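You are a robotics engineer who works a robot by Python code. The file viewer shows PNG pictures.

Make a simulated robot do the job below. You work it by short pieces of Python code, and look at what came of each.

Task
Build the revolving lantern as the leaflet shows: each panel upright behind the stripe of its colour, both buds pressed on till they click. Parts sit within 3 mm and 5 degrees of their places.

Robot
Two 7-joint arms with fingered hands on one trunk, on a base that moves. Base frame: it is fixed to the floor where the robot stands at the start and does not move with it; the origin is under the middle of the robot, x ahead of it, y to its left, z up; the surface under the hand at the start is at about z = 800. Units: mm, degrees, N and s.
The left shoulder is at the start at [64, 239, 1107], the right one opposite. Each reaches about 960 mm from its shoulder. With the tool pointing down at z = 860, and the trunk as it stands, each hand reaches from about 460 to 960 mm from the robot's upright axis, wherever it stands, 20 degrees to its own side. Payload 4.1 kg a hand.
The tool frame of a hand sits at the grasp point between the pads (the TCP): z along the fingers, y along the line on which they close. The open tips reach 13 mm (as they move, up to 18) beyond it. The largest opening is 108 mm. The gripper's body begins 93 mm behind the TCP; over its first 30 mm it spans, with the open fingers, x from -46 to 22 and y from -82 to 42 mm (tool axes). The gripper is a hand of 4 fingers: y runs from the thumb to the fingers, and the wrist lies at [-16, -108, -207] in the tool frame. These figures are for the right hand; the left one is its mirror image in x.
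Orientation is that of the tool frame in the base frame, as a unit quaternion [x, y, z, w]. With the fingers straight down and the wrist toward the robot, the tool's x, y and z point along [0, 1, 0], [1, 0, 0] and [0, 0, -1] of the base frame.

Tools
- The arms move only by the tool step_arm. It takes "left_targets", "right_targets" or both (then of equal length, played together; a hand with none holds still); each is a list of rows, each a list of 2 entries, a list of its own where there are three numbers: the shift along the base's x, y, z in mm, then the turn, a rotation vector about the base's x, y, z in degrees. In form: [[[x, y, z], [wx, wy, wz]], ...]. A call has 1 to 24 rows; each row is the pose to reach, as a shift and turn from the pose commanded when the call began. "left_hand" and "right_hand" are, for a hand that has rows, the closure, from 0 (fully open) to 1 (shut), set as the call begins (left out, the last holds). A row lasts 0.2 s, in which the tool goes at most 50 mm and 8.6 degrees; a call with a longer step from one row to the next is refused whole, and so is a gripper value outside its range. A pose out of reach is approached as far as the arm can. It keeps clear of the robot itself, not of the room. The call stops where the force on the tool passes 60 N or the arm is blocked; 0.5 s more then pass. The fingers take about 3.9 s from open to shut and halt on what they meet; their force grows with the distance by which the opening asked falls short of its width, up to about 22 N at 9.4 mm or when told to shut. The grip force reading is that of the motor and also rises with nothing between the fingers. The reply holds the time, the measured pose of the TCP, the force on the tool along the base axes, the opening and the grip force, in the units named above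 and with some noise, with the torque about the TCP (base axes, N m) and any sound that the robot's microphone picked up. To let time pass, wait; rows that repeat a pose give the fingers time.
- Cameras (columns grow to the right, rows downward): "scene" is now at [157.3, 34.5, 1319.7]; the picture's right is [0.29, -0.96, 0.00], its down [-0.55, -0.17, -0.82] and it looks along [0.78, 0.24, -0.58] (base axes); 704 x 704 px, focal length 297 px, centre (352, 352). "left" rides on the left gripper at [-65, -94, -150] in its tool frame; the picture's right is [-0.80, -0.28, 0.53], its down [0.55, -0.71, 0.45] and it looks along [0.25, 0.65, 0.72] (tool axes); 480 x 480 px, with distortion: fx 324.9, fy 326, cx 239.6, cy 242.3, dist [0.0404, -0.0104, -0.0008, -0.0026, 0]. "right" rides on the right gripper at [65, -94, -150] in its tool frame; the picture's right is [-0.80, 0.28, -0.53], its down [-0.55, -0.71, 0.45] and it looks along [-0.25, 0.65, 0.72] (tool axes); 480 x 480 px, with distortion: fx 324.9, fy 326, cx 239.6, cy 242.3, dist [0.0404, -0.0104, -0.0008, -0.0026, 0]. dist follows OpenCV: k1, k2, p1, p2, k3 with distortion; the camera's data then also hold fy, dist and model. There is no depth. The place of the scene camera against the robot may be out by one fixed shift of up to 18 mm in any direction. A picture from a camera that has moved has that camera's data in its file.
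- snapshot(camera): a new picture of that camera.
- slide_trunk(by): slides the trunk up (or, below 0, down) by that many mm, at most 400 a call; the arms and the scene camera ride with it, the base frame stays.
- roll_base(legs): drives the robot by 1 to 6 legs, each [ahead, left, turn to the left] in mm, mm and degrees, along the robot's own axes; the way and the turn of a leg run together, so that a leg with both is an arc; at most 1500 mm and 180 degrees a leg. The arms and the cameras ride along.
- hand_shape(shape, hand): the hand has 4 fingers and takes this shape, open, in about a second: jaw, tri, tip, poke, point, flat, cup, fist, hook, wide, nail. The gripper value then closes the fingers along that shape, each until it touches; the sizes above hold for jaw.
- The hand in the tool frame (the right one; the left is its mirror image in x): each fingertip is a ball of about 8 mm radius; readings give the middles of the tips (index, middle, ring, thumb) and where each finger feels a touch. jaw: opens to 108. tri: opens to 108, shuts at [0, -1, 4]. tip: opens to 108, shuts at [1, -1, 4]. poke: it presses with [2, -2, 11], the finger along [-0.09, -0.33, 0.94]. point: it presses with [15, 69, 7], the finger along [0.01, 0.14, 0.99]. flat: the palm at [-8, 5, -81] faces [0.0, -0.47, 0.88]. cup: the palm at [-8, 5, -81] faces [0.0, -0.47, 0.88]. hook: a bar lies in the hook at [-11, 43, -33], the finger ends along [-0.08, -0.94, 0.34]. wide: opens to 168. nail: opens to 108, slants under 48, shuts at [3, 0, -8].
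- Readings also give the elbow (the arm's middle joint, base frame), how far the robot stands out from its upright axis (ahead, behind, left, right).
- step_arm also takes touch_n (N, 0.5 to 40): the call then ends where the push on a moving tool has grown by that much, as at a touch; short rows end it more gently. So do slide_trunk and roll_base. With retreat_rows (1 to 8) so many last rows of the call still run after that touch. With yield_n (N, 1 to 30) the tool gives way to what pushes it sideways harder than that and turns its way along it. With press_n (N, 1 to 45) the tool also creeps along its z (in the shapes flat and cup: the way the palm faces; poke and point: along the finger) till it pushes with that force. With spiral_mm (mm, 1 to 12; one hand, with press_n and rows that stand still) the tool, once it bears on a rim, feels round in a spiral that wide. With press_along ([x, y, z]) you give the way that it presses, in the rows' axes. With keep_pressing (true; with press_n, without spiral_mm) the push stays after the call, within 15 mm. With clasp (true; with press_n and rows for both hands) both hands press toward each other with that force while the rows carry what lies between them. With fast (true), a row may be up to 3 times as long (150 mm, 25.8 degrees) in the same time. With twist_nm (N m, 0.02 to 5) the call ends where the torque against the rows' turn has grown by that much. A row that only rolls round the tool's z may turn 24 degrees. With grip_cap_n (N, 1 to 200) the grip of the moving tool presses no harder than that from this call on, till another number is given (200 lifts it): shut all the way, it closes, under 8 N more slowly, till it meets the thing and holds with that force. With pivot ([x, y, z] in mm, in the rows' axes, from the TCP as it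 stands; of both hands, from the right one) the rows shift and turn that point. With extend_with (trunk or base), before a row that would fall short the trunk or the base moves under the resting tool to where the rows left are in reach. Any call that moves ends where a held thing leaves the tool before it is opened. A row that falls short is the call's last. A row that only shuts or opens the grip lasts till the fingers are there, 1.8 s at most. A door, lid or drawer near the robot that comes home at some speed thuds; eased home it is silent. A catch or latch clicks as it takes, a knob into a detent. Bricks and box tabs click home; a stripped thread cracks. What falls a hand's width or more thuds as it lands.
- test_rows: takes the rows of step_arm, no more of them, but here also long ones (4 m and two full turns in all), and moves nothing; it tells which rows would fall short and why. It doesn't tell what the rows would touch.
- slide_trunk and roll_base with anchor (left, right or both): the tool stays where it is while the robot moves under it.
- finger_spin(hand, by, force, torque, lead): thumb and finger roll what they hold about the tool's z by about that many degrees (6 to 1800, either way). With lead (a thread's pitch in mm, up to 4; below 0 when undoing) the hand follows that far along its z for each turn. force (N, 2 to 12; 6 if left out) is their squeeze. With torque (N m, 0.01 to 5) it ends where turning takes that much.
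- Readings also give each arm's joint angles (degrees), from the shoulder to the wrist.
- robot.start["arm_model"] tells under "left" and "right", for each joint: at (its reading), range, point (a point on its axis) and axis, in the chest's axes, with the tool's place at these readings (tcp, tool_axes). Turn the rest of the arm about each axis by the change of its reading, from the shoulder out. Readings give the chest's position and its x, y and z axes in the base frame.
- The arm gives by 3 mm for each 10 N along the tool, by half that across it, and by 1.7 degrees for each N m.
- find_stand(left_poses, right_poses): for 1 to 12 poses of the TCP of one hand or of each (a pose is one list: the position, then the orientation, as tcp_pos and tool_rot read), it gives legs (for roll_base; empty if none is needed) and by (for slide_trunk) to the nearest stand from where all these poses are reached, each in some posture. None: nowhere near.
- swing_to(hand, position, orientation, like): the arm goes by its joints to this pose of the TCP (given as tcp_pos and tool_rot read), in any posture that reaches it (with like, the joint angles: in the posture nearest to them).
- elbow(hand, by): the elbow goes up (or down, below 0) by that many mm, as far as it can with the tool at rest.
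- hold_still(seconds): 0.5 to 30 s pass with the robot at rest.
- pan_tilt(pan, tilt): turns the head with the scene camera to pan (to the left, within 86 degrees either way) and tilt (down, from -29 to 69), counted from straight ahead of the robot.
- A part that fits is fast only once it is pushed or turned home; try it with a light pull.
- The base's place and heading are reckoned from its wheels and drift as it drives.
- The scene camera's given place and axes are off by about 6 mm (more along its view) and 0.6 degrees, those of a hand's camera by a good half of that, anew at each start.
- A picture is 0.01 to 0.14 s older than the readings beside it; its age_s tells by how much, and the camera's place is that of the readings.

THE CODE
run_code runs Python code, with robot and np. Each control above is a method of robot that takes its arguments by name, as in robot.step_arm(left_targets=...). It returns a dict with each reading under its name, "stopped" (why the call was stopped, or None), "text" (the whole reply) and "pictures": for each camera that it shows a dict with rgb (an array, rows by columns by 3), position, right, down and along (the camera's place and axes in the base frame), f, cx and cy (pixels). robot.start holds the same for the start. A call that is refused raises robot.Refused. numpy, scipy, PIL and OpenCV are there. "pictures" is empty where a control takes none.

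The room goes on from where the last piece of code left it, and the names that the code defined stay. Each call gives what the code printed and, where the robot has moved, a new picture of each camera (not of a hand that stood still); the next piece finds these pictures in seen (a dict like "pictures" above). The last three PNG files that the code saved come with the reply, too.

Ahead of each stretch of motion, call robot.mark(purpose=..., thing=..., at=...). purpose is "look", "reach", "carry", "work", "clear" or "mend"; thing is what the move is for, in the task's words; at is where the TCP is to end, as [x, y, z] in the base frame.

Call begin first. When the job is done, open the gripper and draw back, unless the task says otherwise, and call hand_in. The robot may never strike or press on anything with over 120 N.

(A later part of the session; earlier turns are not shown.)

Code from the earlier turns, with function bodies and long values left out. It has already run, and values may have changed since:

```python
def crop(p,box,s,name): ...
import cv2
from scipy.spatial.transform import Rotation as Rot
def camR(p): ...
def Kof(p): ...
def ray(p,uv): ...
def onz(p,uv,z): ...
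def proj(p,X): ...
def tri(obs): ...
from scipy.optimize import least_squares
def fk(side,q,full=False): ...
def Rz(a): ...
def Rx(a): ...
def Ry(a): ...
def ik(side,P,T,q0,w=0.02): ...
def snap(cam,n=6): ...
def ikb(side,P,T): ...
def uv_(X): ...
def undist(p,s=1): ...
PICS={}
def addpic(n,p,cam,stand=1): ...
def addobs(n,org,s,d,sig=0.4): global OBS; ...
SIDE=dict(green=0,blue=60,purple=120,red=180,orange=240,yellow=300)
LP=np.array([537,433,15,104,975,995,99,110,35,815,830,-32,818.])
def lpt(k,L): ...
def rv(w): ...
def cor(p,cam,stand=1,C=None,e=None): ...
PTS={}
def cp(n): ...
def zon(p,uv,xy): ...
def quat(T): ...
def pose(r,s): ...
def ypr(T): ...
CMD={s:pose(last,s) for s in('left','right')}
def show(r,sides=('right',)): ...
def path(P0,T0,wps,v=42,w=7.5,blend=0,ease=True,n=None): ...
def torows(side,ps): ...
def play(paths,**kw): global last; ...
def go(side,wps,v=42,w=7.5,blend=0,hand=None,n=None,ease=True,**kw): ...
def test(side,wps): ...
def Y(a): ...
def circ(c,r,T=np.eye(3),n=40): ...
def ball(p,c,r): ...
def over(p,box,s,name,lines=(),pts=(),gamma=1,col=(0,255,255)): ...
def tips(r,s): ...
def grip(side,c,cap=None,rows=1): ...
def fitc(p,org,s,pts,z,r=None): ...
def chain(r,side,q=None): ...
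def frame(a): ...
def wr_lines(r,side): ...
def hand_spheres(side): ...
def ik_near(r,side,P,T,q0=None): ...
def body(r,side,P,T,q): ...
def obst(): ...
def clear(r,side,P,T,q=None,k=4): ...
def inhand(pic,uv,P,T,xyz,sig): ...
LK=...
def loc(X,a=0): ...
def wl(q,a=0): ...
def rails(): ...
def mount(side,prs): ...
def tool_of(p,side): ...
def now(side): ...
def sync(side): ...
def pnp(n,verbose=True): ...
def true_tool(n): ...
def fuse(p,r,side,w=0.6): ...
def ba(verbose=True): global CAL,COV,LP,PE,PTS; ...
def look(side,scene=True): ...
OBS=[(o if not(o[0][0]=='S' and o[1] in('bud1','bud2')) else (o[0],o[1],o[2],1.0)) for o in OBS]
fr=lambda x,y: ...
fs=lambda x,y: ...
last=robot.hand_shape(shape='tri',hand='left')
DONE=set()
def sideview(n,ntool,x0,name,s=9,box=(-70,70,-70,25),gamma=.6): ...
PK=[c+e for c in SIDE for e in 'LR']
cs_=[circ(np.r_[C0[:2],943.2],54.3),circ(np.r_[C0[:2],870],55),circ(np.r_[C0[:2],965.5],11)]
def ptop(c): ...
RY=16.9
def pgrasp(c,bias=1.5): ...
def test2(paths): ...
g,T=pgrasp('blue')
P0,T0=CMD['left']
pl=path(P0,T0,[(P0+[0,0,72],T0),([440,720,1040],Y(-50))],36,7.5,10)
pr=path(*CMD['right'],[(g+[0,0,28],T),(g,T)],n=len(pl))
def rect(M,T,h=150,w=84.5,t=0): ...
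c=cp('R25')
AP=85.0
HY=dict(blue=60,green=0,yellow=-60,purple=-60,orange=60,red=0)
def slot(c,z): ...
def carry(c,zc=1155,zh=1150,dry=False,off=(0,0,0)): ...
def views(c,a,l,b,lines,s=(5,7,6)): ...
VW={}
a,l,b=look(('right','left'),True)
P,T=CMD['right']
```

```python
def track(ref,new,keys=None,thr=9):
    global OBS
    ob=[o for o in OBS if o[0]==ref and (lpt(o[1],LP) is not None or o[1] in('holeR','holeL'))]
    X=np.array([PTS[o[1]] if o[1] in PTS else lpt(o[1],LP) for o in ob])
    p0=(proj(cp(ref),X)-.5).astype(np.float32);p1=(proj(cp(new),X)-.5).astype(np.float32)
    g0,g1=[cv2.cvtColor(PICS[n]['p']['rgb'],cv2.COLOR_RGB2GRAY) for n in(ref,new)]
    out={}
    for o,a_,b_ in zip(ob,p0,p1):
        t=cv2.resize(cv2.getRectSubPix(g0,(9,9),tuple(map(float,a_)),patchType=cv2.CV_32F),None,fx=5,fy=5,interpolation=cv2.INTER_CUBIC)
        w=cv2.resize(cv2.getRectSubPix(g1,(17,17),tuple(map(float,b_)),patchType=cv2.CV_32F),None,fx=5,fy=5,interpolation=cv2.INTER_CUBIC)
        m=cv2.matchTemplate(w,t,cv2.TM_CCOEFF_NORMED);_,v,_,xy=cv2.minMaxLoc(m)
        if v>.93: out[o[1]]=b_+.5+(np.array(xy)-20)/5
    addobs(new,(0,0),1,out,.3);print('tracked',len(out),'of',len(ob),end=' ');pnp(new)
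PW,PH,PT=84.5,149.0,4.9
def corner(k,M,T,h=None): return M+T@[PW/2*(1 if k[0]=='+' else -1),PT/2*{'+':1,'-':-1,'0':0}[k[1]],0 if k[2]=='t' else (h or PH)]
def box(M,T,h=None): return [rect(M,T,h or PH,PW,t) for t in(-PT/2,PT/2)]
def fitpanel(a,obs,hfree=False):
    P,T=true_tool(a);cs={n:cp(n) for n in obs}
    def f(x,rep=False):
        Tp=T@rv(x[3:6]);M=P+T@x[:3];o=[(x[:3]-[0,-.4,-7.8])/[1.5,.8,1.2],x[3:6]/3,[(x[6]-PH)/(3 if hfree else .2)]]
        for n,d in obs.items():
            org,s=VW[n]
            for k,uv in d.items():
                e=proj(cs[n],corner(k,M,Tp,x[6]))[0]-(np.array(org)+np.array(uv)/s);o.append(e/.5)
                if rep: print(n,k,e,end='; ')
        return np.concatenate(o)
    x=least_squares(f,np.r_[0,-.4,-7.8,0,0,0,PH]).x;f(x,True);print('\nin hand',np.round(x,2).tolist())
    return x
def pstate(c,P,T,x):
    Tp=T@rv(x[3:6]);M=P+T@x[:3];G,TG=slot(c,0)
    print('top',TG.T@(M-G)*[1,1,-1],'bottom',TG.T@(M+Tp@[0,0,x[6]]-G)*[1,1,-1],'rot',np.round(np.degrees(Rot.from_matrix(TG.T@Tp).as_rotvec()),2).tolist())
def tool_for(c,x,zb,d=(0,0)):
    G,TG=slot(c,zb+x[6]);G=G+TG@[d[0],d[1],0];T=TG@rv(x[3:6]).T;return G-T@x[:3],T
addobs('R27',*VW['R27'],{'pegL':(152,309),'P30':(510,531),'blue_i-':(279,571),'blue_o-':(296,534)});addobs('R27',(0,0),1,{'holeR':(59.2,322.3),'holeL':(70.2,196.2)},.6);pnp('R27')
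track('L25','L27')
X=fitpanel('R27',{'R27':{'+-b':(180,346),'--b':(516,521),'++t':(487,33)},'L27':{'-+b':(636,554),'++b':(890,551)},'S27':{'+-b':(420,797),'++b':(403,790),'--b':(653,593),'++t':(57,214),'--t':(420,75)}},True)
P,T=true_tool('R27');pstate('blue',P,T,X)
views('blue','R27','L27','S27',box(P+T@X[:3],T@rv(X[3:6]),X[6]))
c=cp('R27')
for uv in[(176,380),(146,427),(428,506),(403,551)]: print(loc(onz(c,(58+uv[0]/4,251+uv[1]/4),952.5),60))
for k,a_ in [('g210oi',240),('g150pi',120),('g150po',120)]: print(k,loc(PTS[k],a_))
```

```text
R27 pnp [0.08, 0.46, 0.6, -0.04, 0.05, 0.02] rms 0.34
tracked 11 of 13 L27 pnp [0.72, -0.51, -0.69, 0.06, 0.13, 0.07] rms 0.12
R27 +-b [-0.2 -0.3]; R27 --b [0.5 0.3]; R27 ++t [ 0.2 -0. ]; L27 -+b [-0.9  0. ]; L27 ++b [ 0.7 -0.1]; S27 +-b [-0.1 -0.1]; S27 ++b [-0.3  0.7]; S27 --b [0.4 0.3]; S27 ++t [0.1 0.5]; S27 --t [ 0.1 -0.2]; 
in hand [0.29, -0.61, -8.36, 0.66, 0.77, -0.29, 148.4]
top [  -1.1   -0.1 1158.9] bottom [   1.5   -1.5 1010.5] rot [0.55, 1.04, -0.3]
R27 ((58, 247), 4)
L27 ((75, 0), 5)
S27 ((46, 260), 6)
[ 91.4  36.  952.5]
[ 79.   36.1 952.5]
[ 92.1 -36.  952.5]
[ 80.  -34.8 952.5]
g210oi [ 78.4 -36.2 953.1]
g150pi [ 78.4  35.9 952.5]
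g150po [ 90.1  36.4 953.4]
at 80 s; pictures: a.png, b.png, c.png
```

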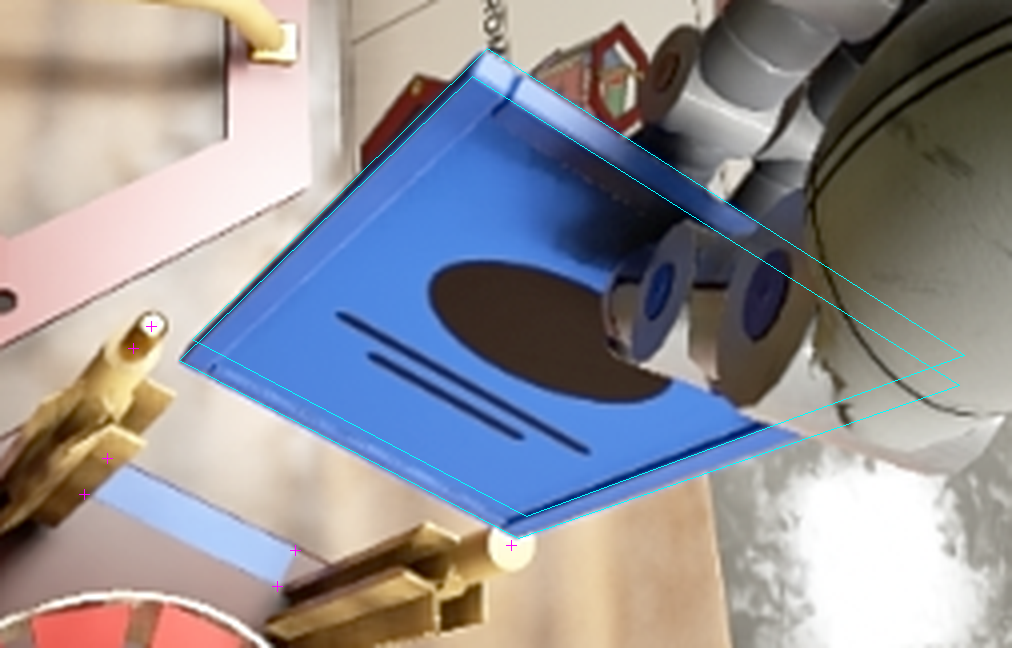

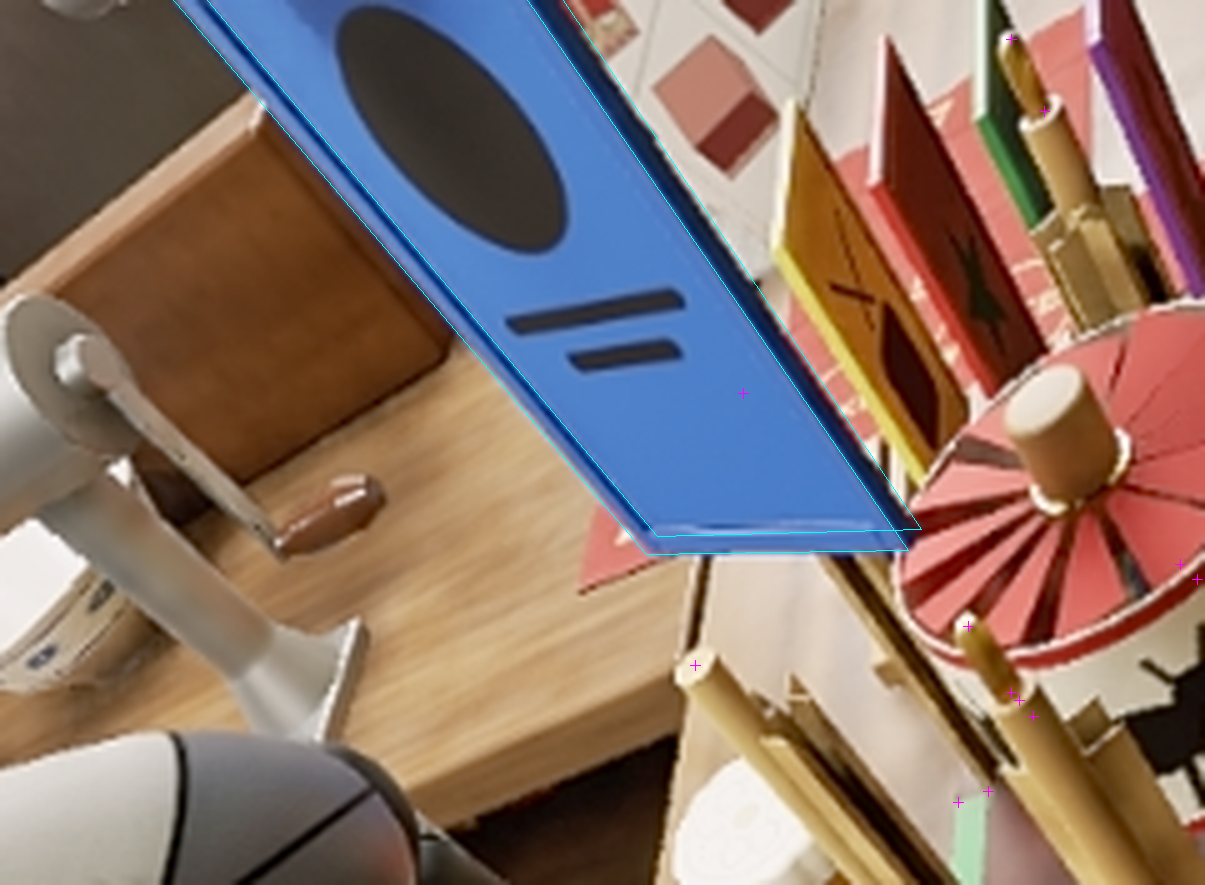

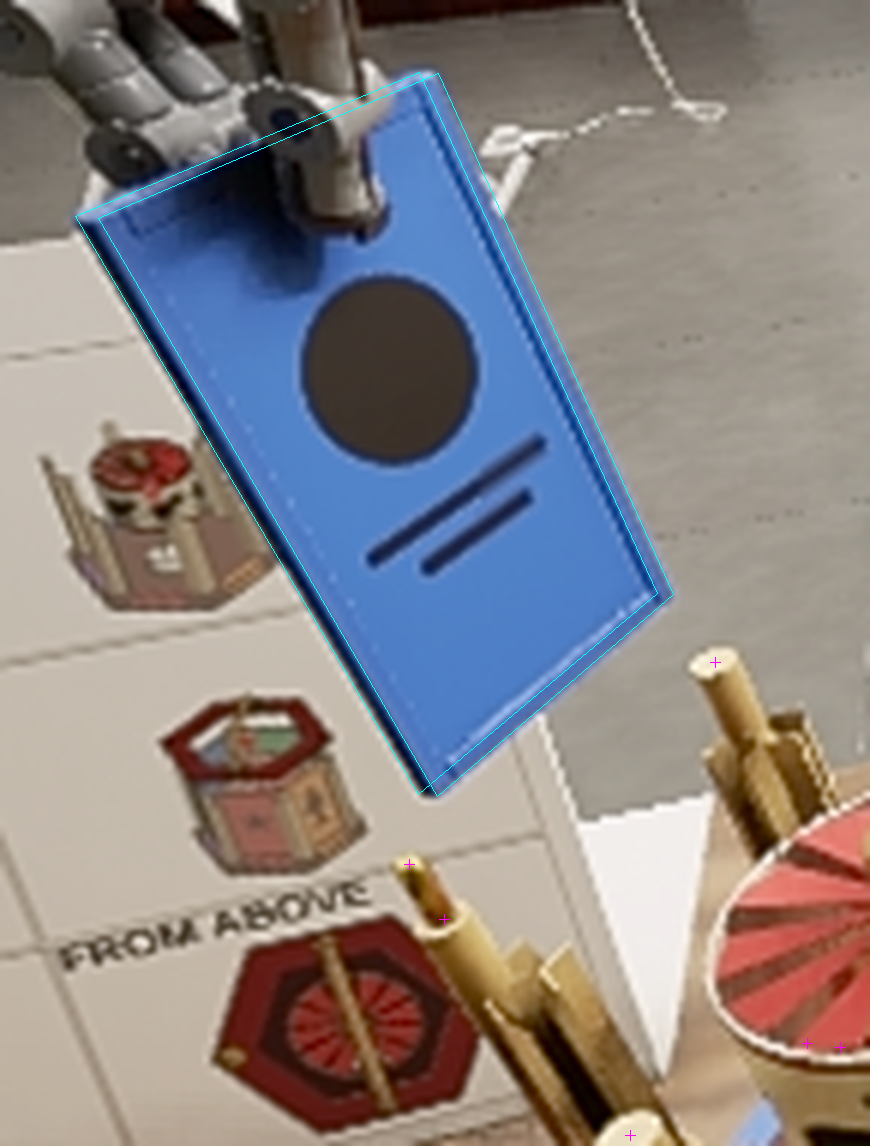

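```python
PH=148.4;AP=84.8
def insert(c,a,x,tn=2.5):
    CMD['right']=true_tool(a)
    play({'right':path(*CMD['right'],[tool_for(c,x,985),tool_for(c,x,960)],v=22)})
    P,T=pose(last,'right');pstate(c,P,T,x)
    play({'right':[tool_for(c,x,z) for z in(950,940,925,905,885,865,845,835,831,828,826,824.5,823,821.5,820)]},touch_n=tn)
    P,T=pose(last,'right');pstate(c,P,T,x)
insert('blue','R27',X)
a,l,b=look(('right','left'),True);P,T=CMD['right'];track('L25',l)
G,TG=slot('blue',824.5+PH);views('blue',a,l,b,box(G,TG))
```

```text
t 81.4 stopped: None
right [ 547.2  519.1 1099.6] ypr [73.45, -0.23, -0.78] F [0.2, -0.2, -0.7] Tq [-0.02, 0.02, -0.02] w 1.2 gf 11.6 
  tips [[10.2, 6.4, 4.3], [-9.8, 6.9, 4.4], [-26.9, -4.6, -70.6], [1.5, -9.7, 3.6]] 
  q [93.8, 27.7, -54.0, 96.6, 79.8, -76.4, 29.7] elbow [511.4, 86.8, 1179.3]
   right_touch : [[11.1, 1.5, 3.9], [-9.8, 1.3, 3.7], None, [1.1, -2.8, 2.3]]
   right joints allow a turn about the tool's z of : [120.0, -90.0]
  chest [-3.4, 230.2, 1102.0] [-5.7, 228.3, 14.2]
top [   1.5    1.2 1108. ] bottom [  1.5   0.1 959.6] rot [0.44, -0.01, 0.4]
t 88.1 stopped: stopped in row 14 (right hand): the force on the tool changed by as much as was asked; the commanded pose now lies on the row's line, as far along as the tool got
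right [549.2 517.6 966.3] ypr [73.45, -0.34, -0.76] F [-0.4, 0.7, 1.3] Tq [-0.01, -0.03, 0.02] w 1.2 gf 12.6 
  tips [[10.3, 7.2, 5.6], [-8.8, 6.7, 4.1], [-26.9, -4.6, -70.6], [1.5, -9.7, 3.6]] 
  q [82.2, 26.7, -62.0, 102.5, 67.2, -68.7, 32.8] elbow [517.1, 72.7, 1094.3]
   right_touch : [[10.5, 2.6, 5.1], [-8.4, 2.0, 4.0], None, [1.0, -3.2, 2.8]]
   right joints allow a turn about the tool's z of : [140.0, -100.0]
   stopped in row 14 (right hand) : the force on the tool changed by as much as was asked; the commanded pose now lies on the row's line, as far along as the tool got
  chest [-5.2, 230.3, 1101.1] [-5.7, 228.3, 14.2]
top [ -0.8   0.3 974.7] bottom [ -0.8  -0.6 826.3] rot [0.32, 0.01, 0.4]
R28 [548.3 517.5 965.8] [73.46, -0.34, -0.76]
L28 [ 439.8  721.  1039.8] [-49.78, -0.21, 0.21]
tracked 8 of 13 L28 pnp [0.12, -0.8, -0.89, 0.04, 0.05, 0.06] rms 0.10
R28 ((90, 248), 5)
L28 ((209, 118), 9)
S28 ((115, 362), 10)
at 88 s; pictures: scene, right, a.png, b.png, c.png
```

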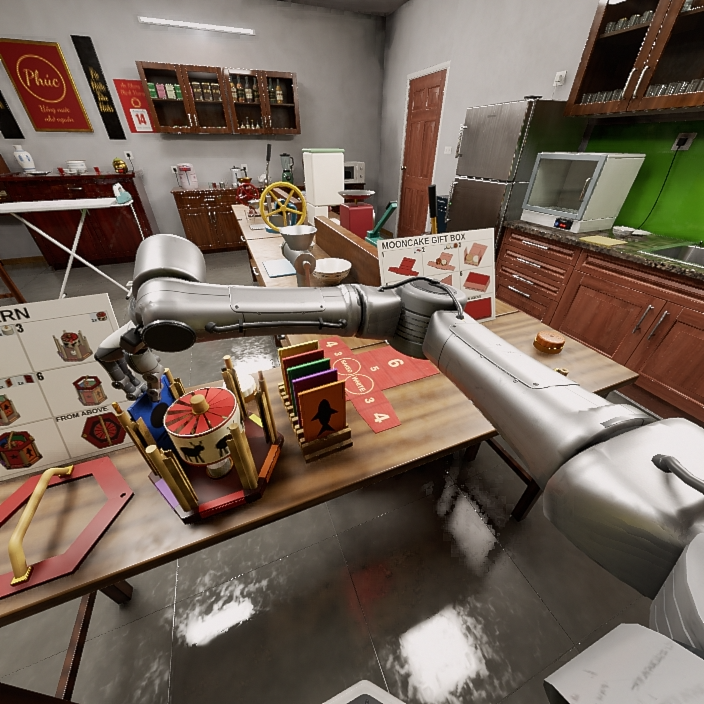

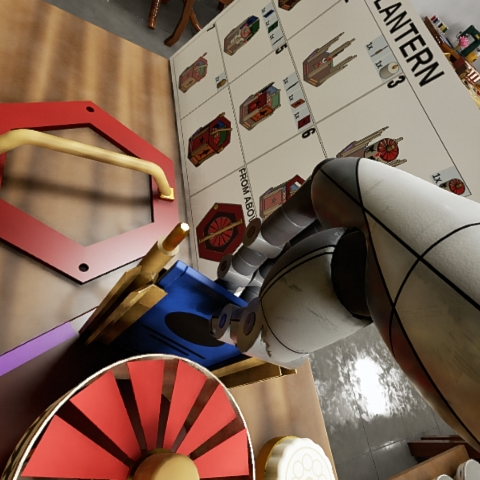

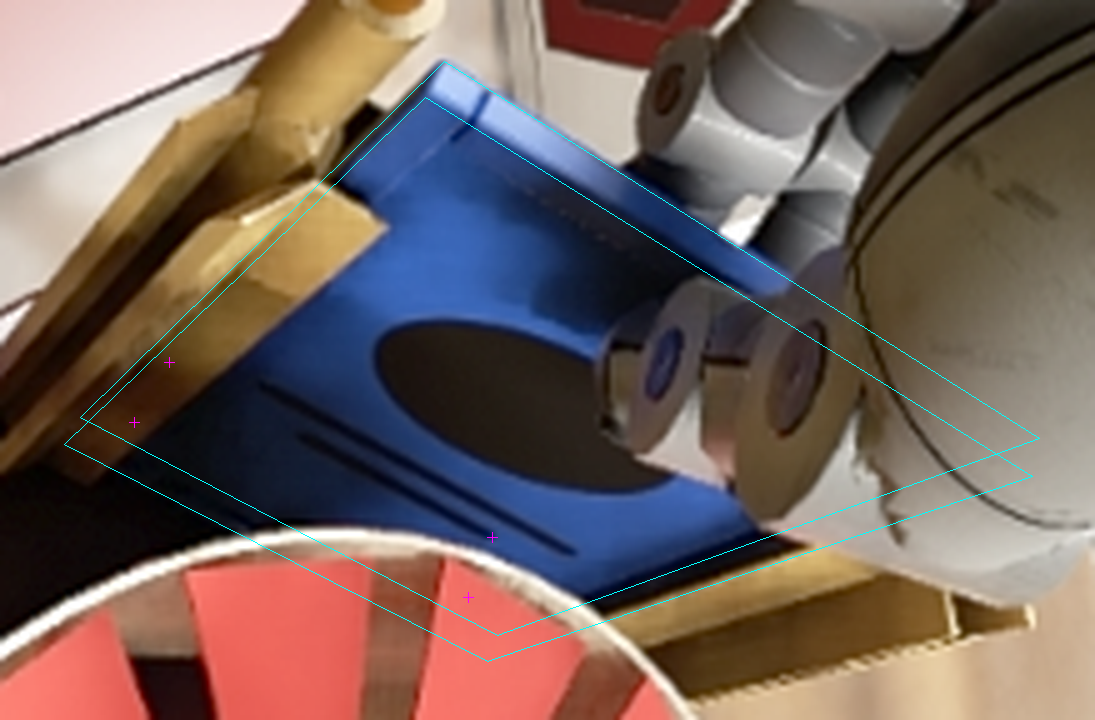

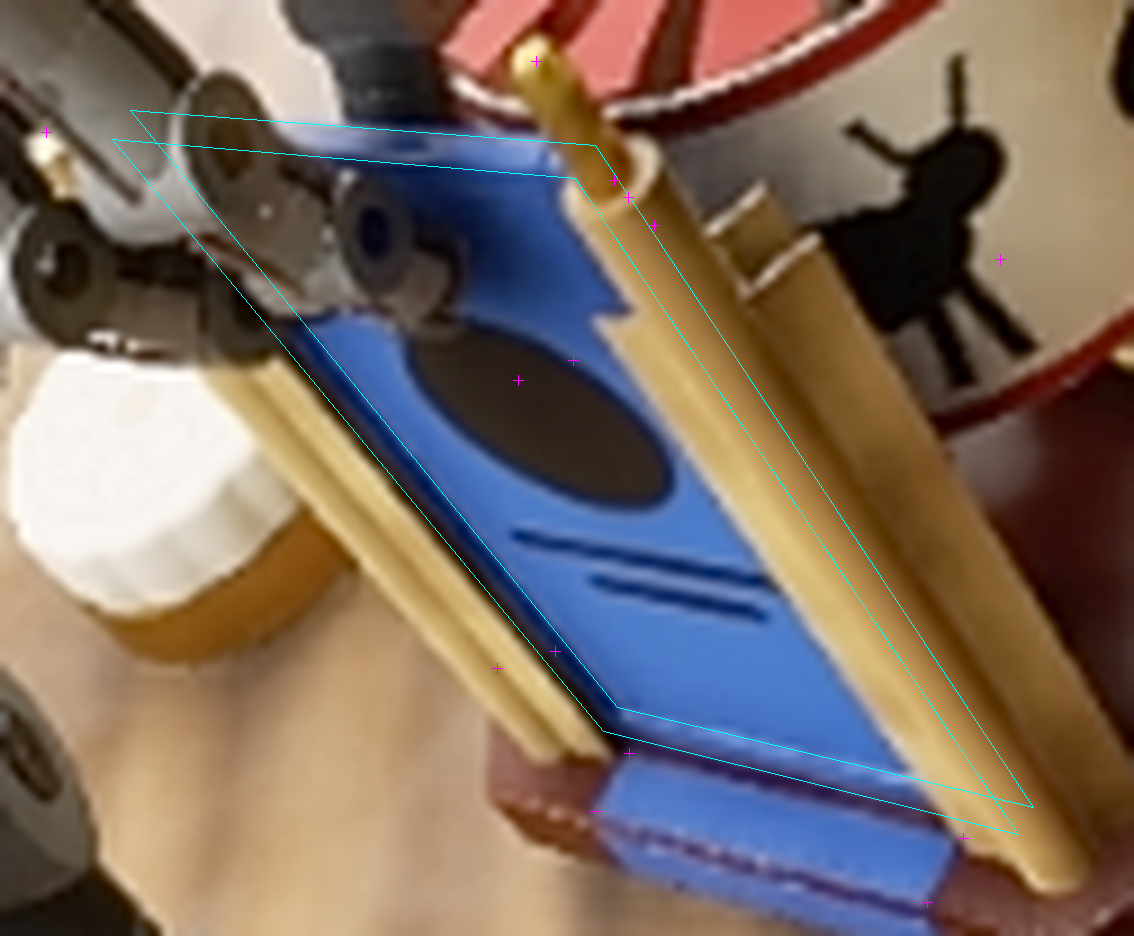

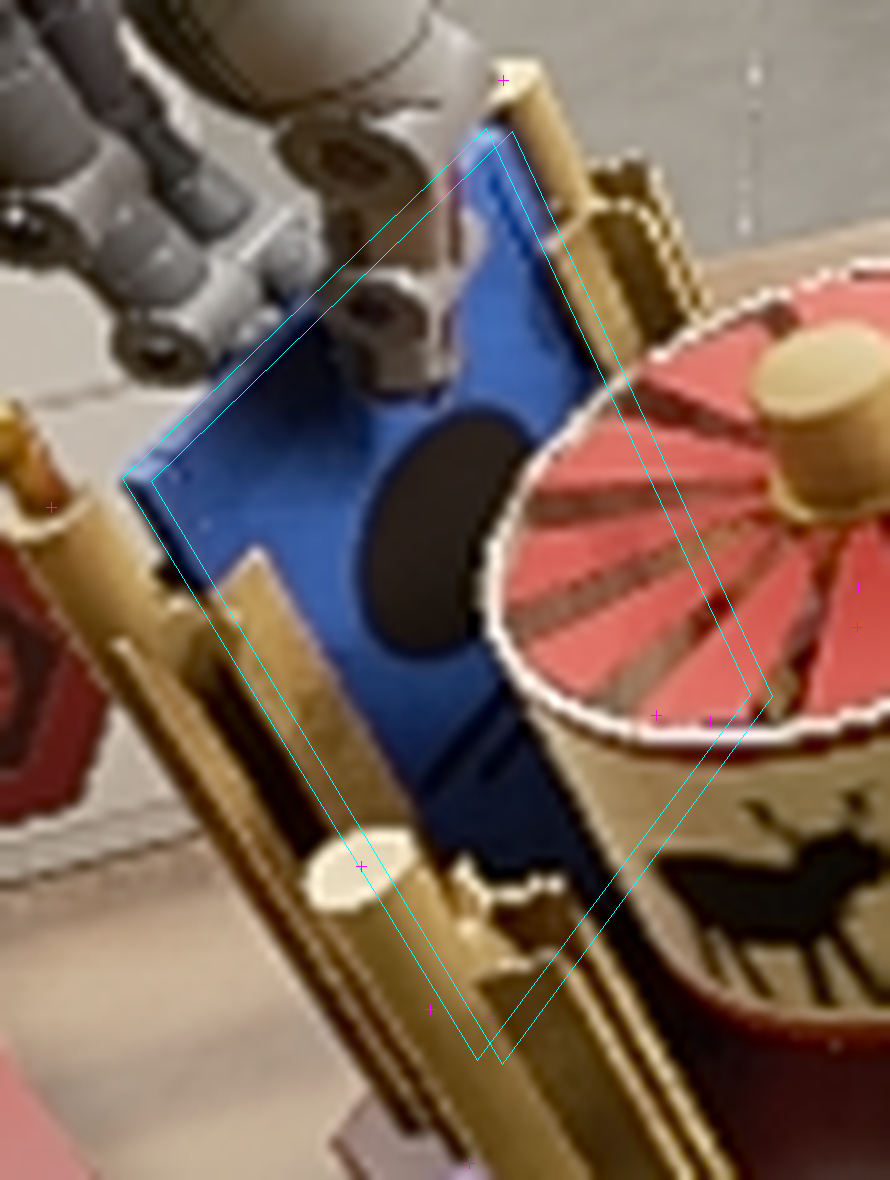

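```python
def release_to(c,nxt,bias=1.0):
    P,T=CMD['right'];robot.mark(purpose="clear",thing="the %s panel"%c,at=(P+[0,0,65]).tolist())
    grip('right',0.87);DONE.add(c)
    g,TG=pgrasp(nxt,bias);robot.mark(purpose="reach",thing="the %s panel"%nxt,at=g.tolist())
    play({'right':path(P,T,[(np.r_[P[:2],1030],T),(np.r_[g[:2],1025],TG),(np.r_[g[:2],985],TG)],32,7.5,10)})
def rackview(c):
    a,l,b=look(('right','left'),True);P,T=CMD['right'];track('L25',l);C0=lpt('sock',LP)
    ks=[k for k in PK if k[:-1] not in DONE]
    cs_=[circ(np.r_[C0[:2],943.7],54.3),circ(np.r_[C0[:2],966],11)]+sum([box(*slot(d,824.5+PH)) for d in DONE],[])
    over(cp(a),(30,230,330,480),4,'a.png',[rect(np.r_[(P+T@[0,-.5,0])[:2],962],T)],pts=[PTS[k] for k in ks]+[lpt(k,LP) for k in LK])
    over(cp(l),(180,0,430,240),4.5,'b.png',cs_,pts=[lpt(k,LP) for k in LK]+[PTS[k] for k in ks])
    return a,l,b
release_to('blue','green');a,l,b=rackview('green')
```

```text
t 89.4 stopped: None
right [549.  517.2 966.2] ypr [73.56, -0.23, -0.78] F [-0.2, 0.0, -0.8] Tq [-0.02, 0.02, 0.0] w 15.6 gf 0.0 
  tips [[8.5, 13.8, 3.9], [-9.0, 14.0, 4.7], [-27.1, -8.0, -60.8], [0.1, -15.1, 2.5]] 
  q [82.2, 26.7, -62.0, 102.6, 67.2, -68.8, 32.9] elbow [517.1, 72.7, 1094.3]
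   left_mean force : [0.11, -0.1, 0.25]
   right_mean force : [-0.04, 0.14, 0.32]
   right joints allow a turn about the tool's z of : [140.0, -100.0]
  chest [-5.0, 230.3, 1101.1] [-5.7, 228.3, 14.2]
t 92.5 stopped: None
right [601.8 255.4 983.6] ypr [17.15, -0.2, -0.28] F [0.4, 1.1, -0.8] Tq [0.02, 0.01, 0.0] w 15.7 gf 0.1 
  tips [[8.5, 13.8, 3.9], [-9.0, 14.0, 4.7], [-27.6, -7.9, -60.1], [0.1, -15.1, 2.5]] 
  q [73.1, 55.6, -57.8, 130.4, 56.5, -93.9, 82.1] elbow [492.9, -128.3, 1103.7]
   right joints allow a turn about the tool's z of : [140.0, -240.0]
  chest [-5.6, 229.8, 1101.6] [-5.7, 228.3, 14.2]
R29 [601.7 255.  983.7] [17.19, -0.18, -0.28]
L29 [ 439.7  720.9 1040.1] [-49.78, -0.21, 0.22]
tracked 10 of 13 L29 pnp [-0.42, -0.93, -0.78, 0.06, -0.01, 0.07] rms 0.11
at 92 s; pictures: scene, right, a.png, b.png
```

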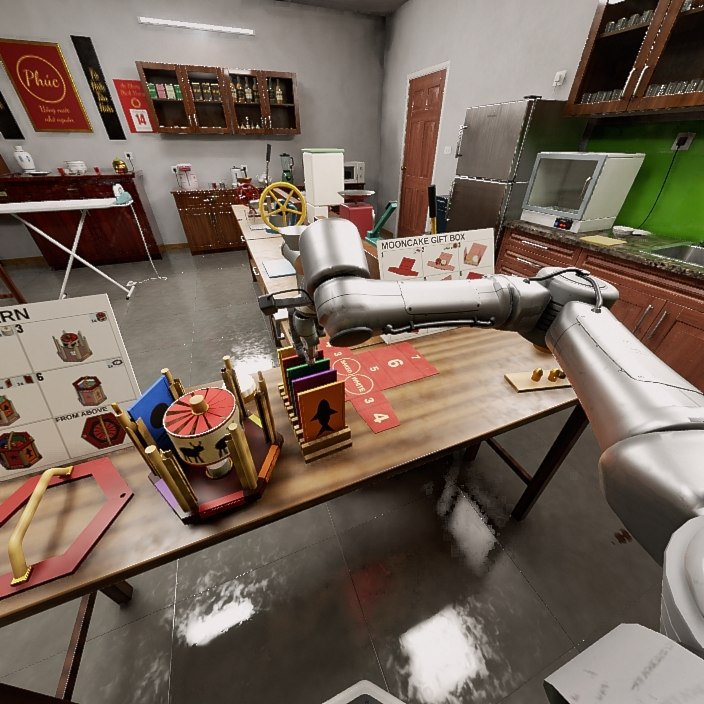

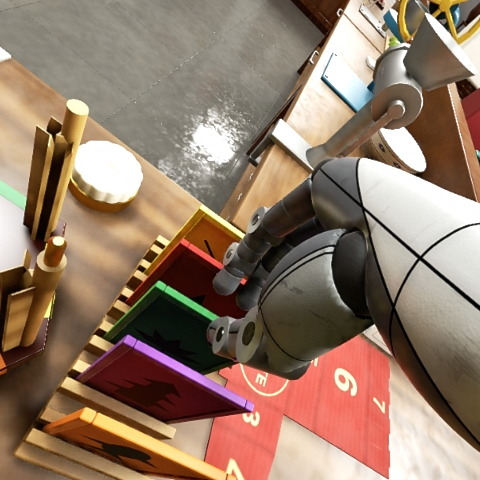

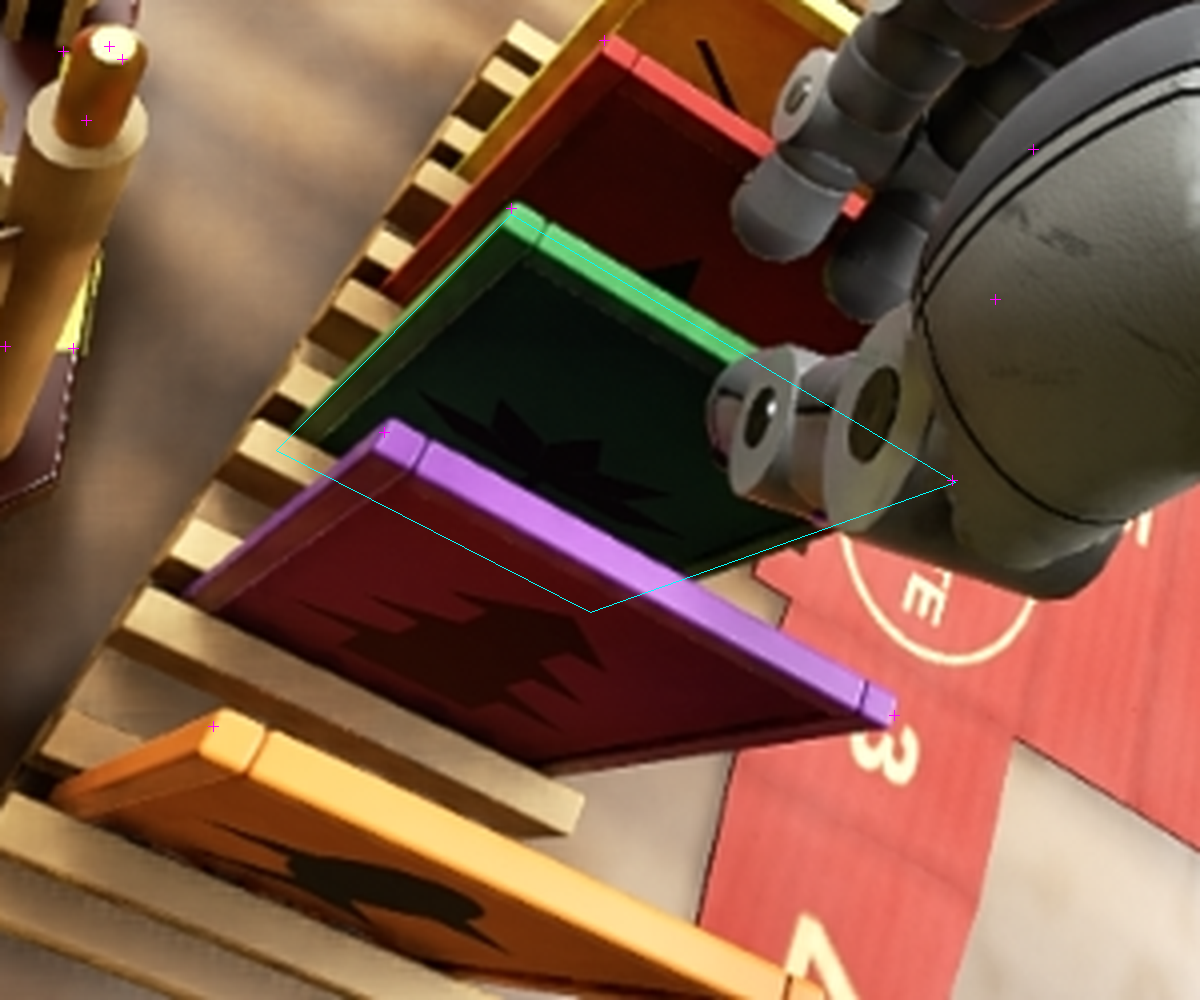

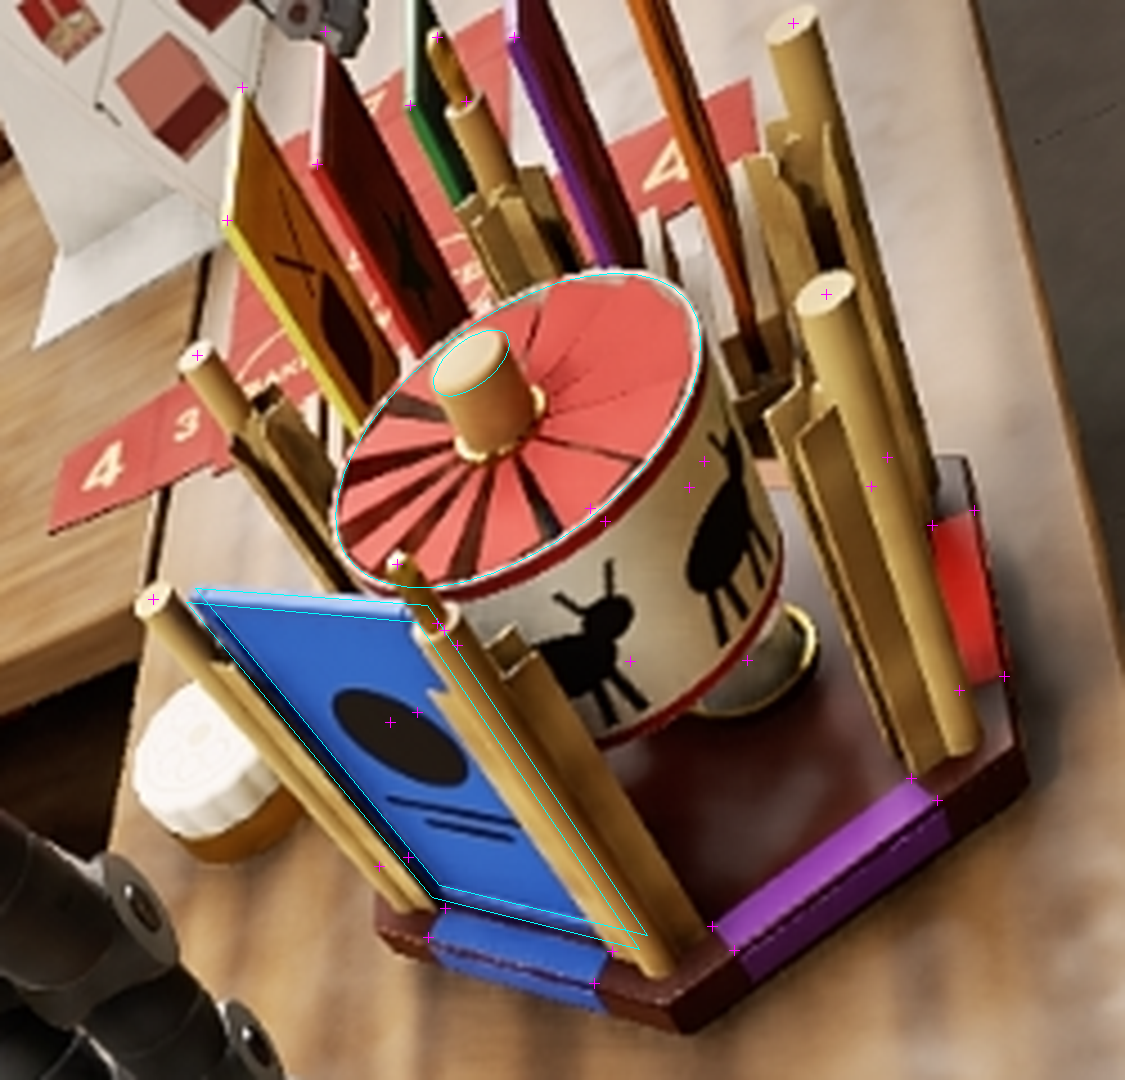

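```python
addobs('R29',(30,230),4,{'pegR':(113,45),'P270':(87,123),'redL':(606,42),'greenL':(511,211),'purpleL':(386,433),'purpleR':(894,712),'orangeL':(211,731),'yellow_o-':(77,351)},.6)
def pick(c,bias=.7):
    g,T=pgrasp(c,bias);r=play({'right':path(*CMD['right'],[(g+[0,0,17],T),(g,T)],v=11)})
    if r['stopped'] or 'right_touch' in r: print('!! contact');return False
    r=grip('right',1.0,cap=12,rows=2);t=r.get('right_touch')
    ok=t is not None and sum(x is not None for x in t)>=3;print('held',ok);return ok
def hoverview(c):
    a,l,b=look(('right','left'),True);P,T=CMD['right'];track('L25',l)
    views(c,a,l,b,box(P+T@[0,-.5,-8],T));return a,l,b
if pick('green'):
    carry('green',1148,1130);a,l,b=hoverview('green')
```

```text
t 93.7 stopped: None
right [601.9 256.8 957.3] ypr [16.67, -0.12, 0.23] F [-2.8, -0.1, 1.9] Tq [0.03, -0.07, -0.02] w 15.0 gf 0.1 
  tips [[8.5, 13.8, 3.9], [-9.0, 12.0, 3.9], [-27.6, -7.9, -60.1], [0.1, -15.1, 2.5]] 
  q [71.0, 55.3, -60.5, 130.4, 53.0, -91.7, 83.5] elbow [491.2, -131.0, 1093.4]
   right_touch : [None, [-8.3, 39.4, -6.7], None, None]
   right joints allow a turn about the tool's z of : [90.0, -240.0]
  chest [-6.1, 229.5, 1101.5] [-5.7, 228.3, 14.2]
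!! contact
at 94 s; pictures: scene, right
```

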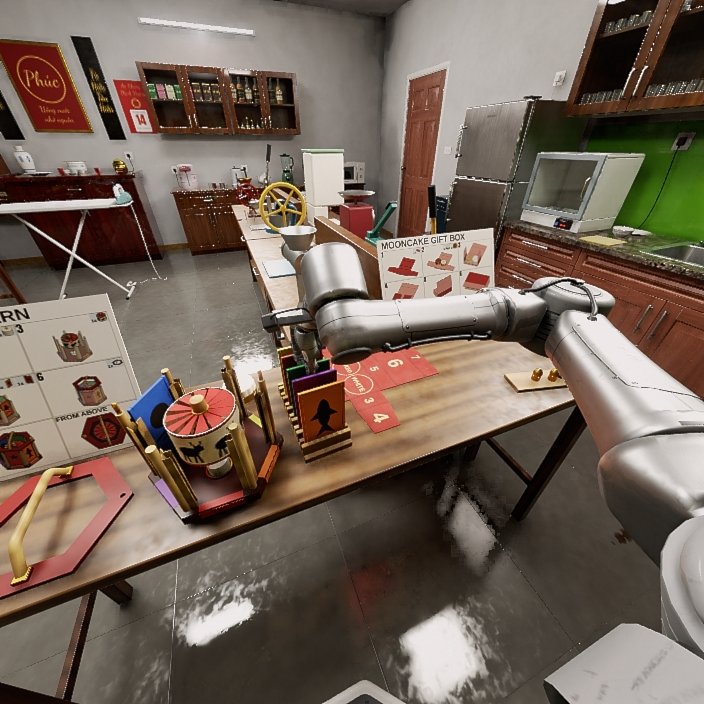

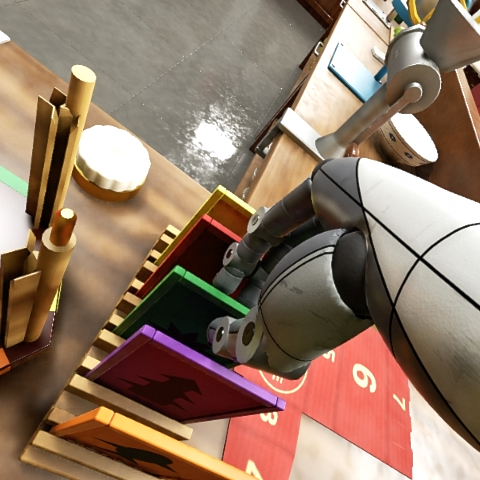

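```python
a,l,b=rackview('green')
```

```text
R30 [602.4 257.  957.1] [16.71, -0.08, 0.22]
L30 [ 439.5  720.4 1040.2] [-49.75, -0.26, 0.31]
tracked 8 of 13 L30 pnp [-0.92, -0.91, -0.56, 0.09, 0.03, 0.14] rms 0.15
at 94 s; pictures: a.png, b.png
```

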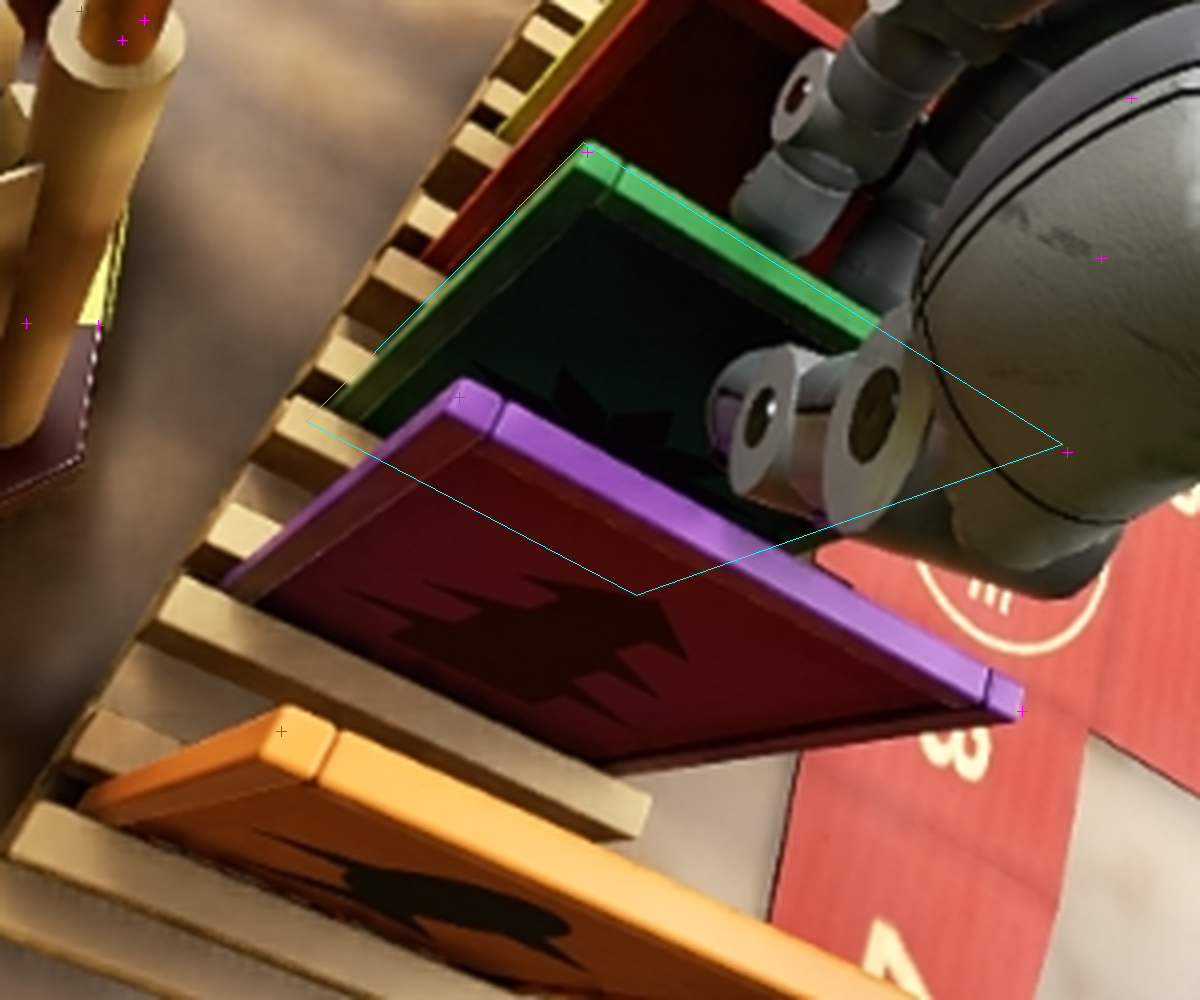

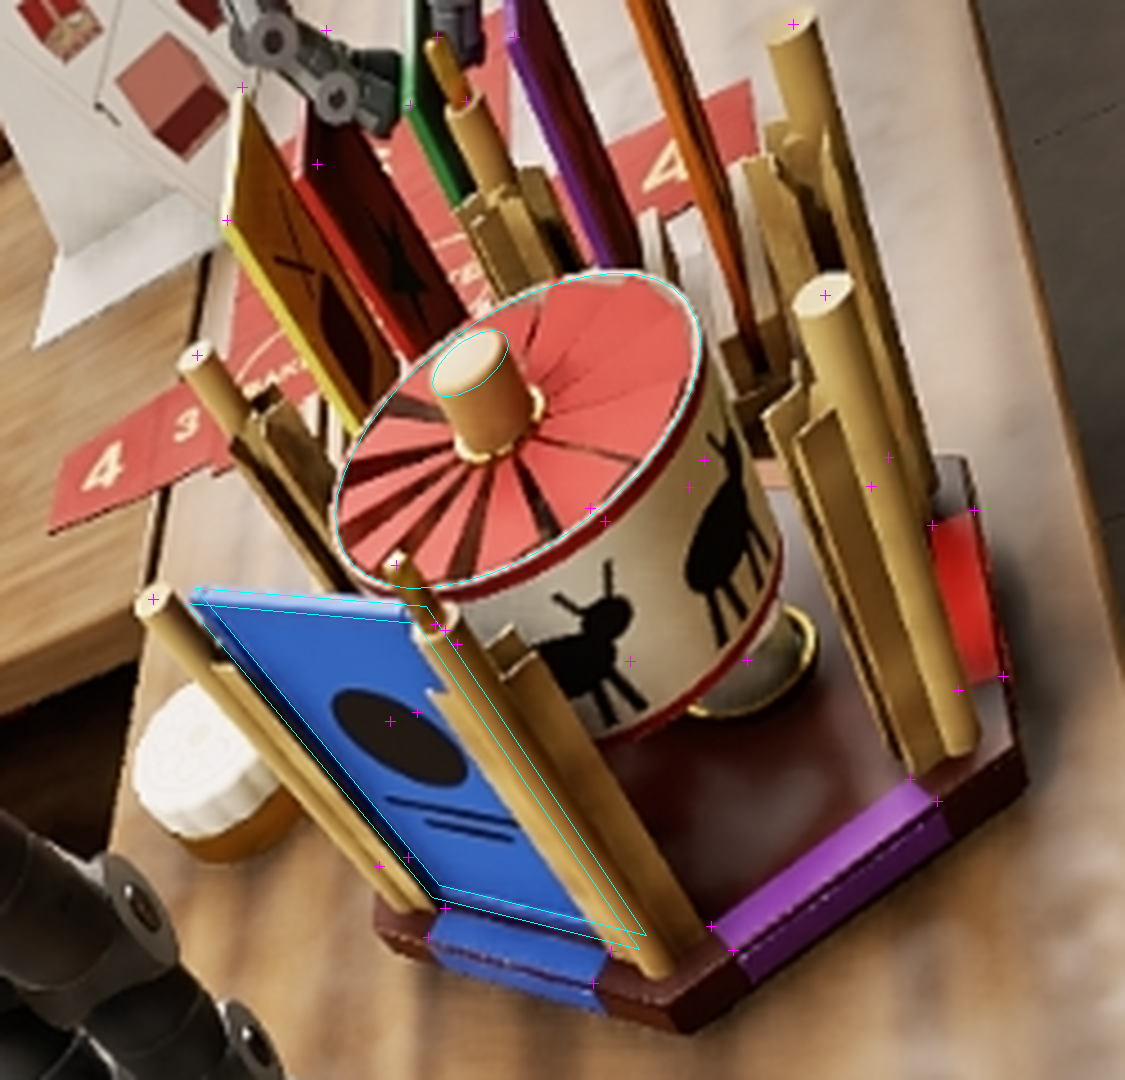

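```python
P,T=CMD['right'];P1=P+T@[-1,-.8,0]
r=play({'right':[(P1,T)]*3},right_hand=1.0,grip_cap_n=12)
t=r.get('right_touch')
if not(t and sum(x is not None for x in t)>=3 and r['right_finger_force']>9): r=grip('right',1.0,cap=12,rows=1);t=r.get('right_touch')
if t and sum(x is not None for x in t)>=3:
    look('right',False);carry('green',1150,1133);a,l,b=hoverview('green')
```

```text
t 94.8 stopped: None
right [603.  256.2 955.5] ypr [16.74, 0.2, 0.28] F [1.5, -0.3, -0.5] Tq [-0.05, -0.02, -0.01] w 0.0 gf 12.0 
  tips [[10.5, 6.8, 4.0], [-10.4, 7.1, 4.3], [-27.4, -7.1, -62.6], [1.5, -8.4, 3.7]] 
  q [70.9, 55.4, -60.5, 130.6, 53.0, -91.7, 83.6] elbow [492.5, -129.5, 1094.1]
   left_mean force : [-0.07, 0.07, 0.13]
   right_mean force : [-0.28, -0.07, 0.87]
   right_touch : [[10.0, 2.4, 4.5], [-10.8, 2.0, 3.7], None, [0.5, -3.0, 3.2]]
   right joints allow a turn about the tool's z of : [90.0, -240.0]
  chest [-5.3, 229.7, 1101.3] [-5.6, 228.3, 14.2]
R31 [602.3 256.3 955.5] [16.75, 0.15, 0.27]
t 98.4 stopped: None
right [ 606.7  455.  1133.5] ypr [14.22, -0.32, -0.04] F [0.2, 0.3, 0.0] Tq [-0.02, -0.01, -0.01] w 0.0 gf 11.9 
  tips [[8.4, 7.8, 4.2], [-9.2, 6.8, 4.6], [-26.9, -5.1, -71.1], [1.5, -9.5, 3.6]] 
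  q [102.1, 30.9, -62.8, 97.0, 69.0, -98.2, 83.9] elbow [500.5, 84.5, 1234.9]
   right_touch : [[10.4, 1.9, 4.1], [-8.3, 1.2, 4.6], None, [0.4, -3.2, 4.0]]
   right joints allow a turn about the tool's z of : [80.0, -130.0]
  chest [-4.2, 231.1, 1099.8] [-5.7, 228.3, 14.2]
R32 [ 606.1  454.8 1133. ] [14.27, -0.37, -0.03]
L32 [ 440.   720.6 1039.8] [-49.75, -0.23, 0.23]
tracked 11 of 13 L32 pnp [-0.58, -0.66, -0.84, 0.08, -0.02, 0.03] rms 0.12
R32 ((61, 247), 5)
L32 ((94, 0), 7)
S32 ((119, 260), 8)
at 98 s; pictures: scene, right, a.png, b.png, c.png
```

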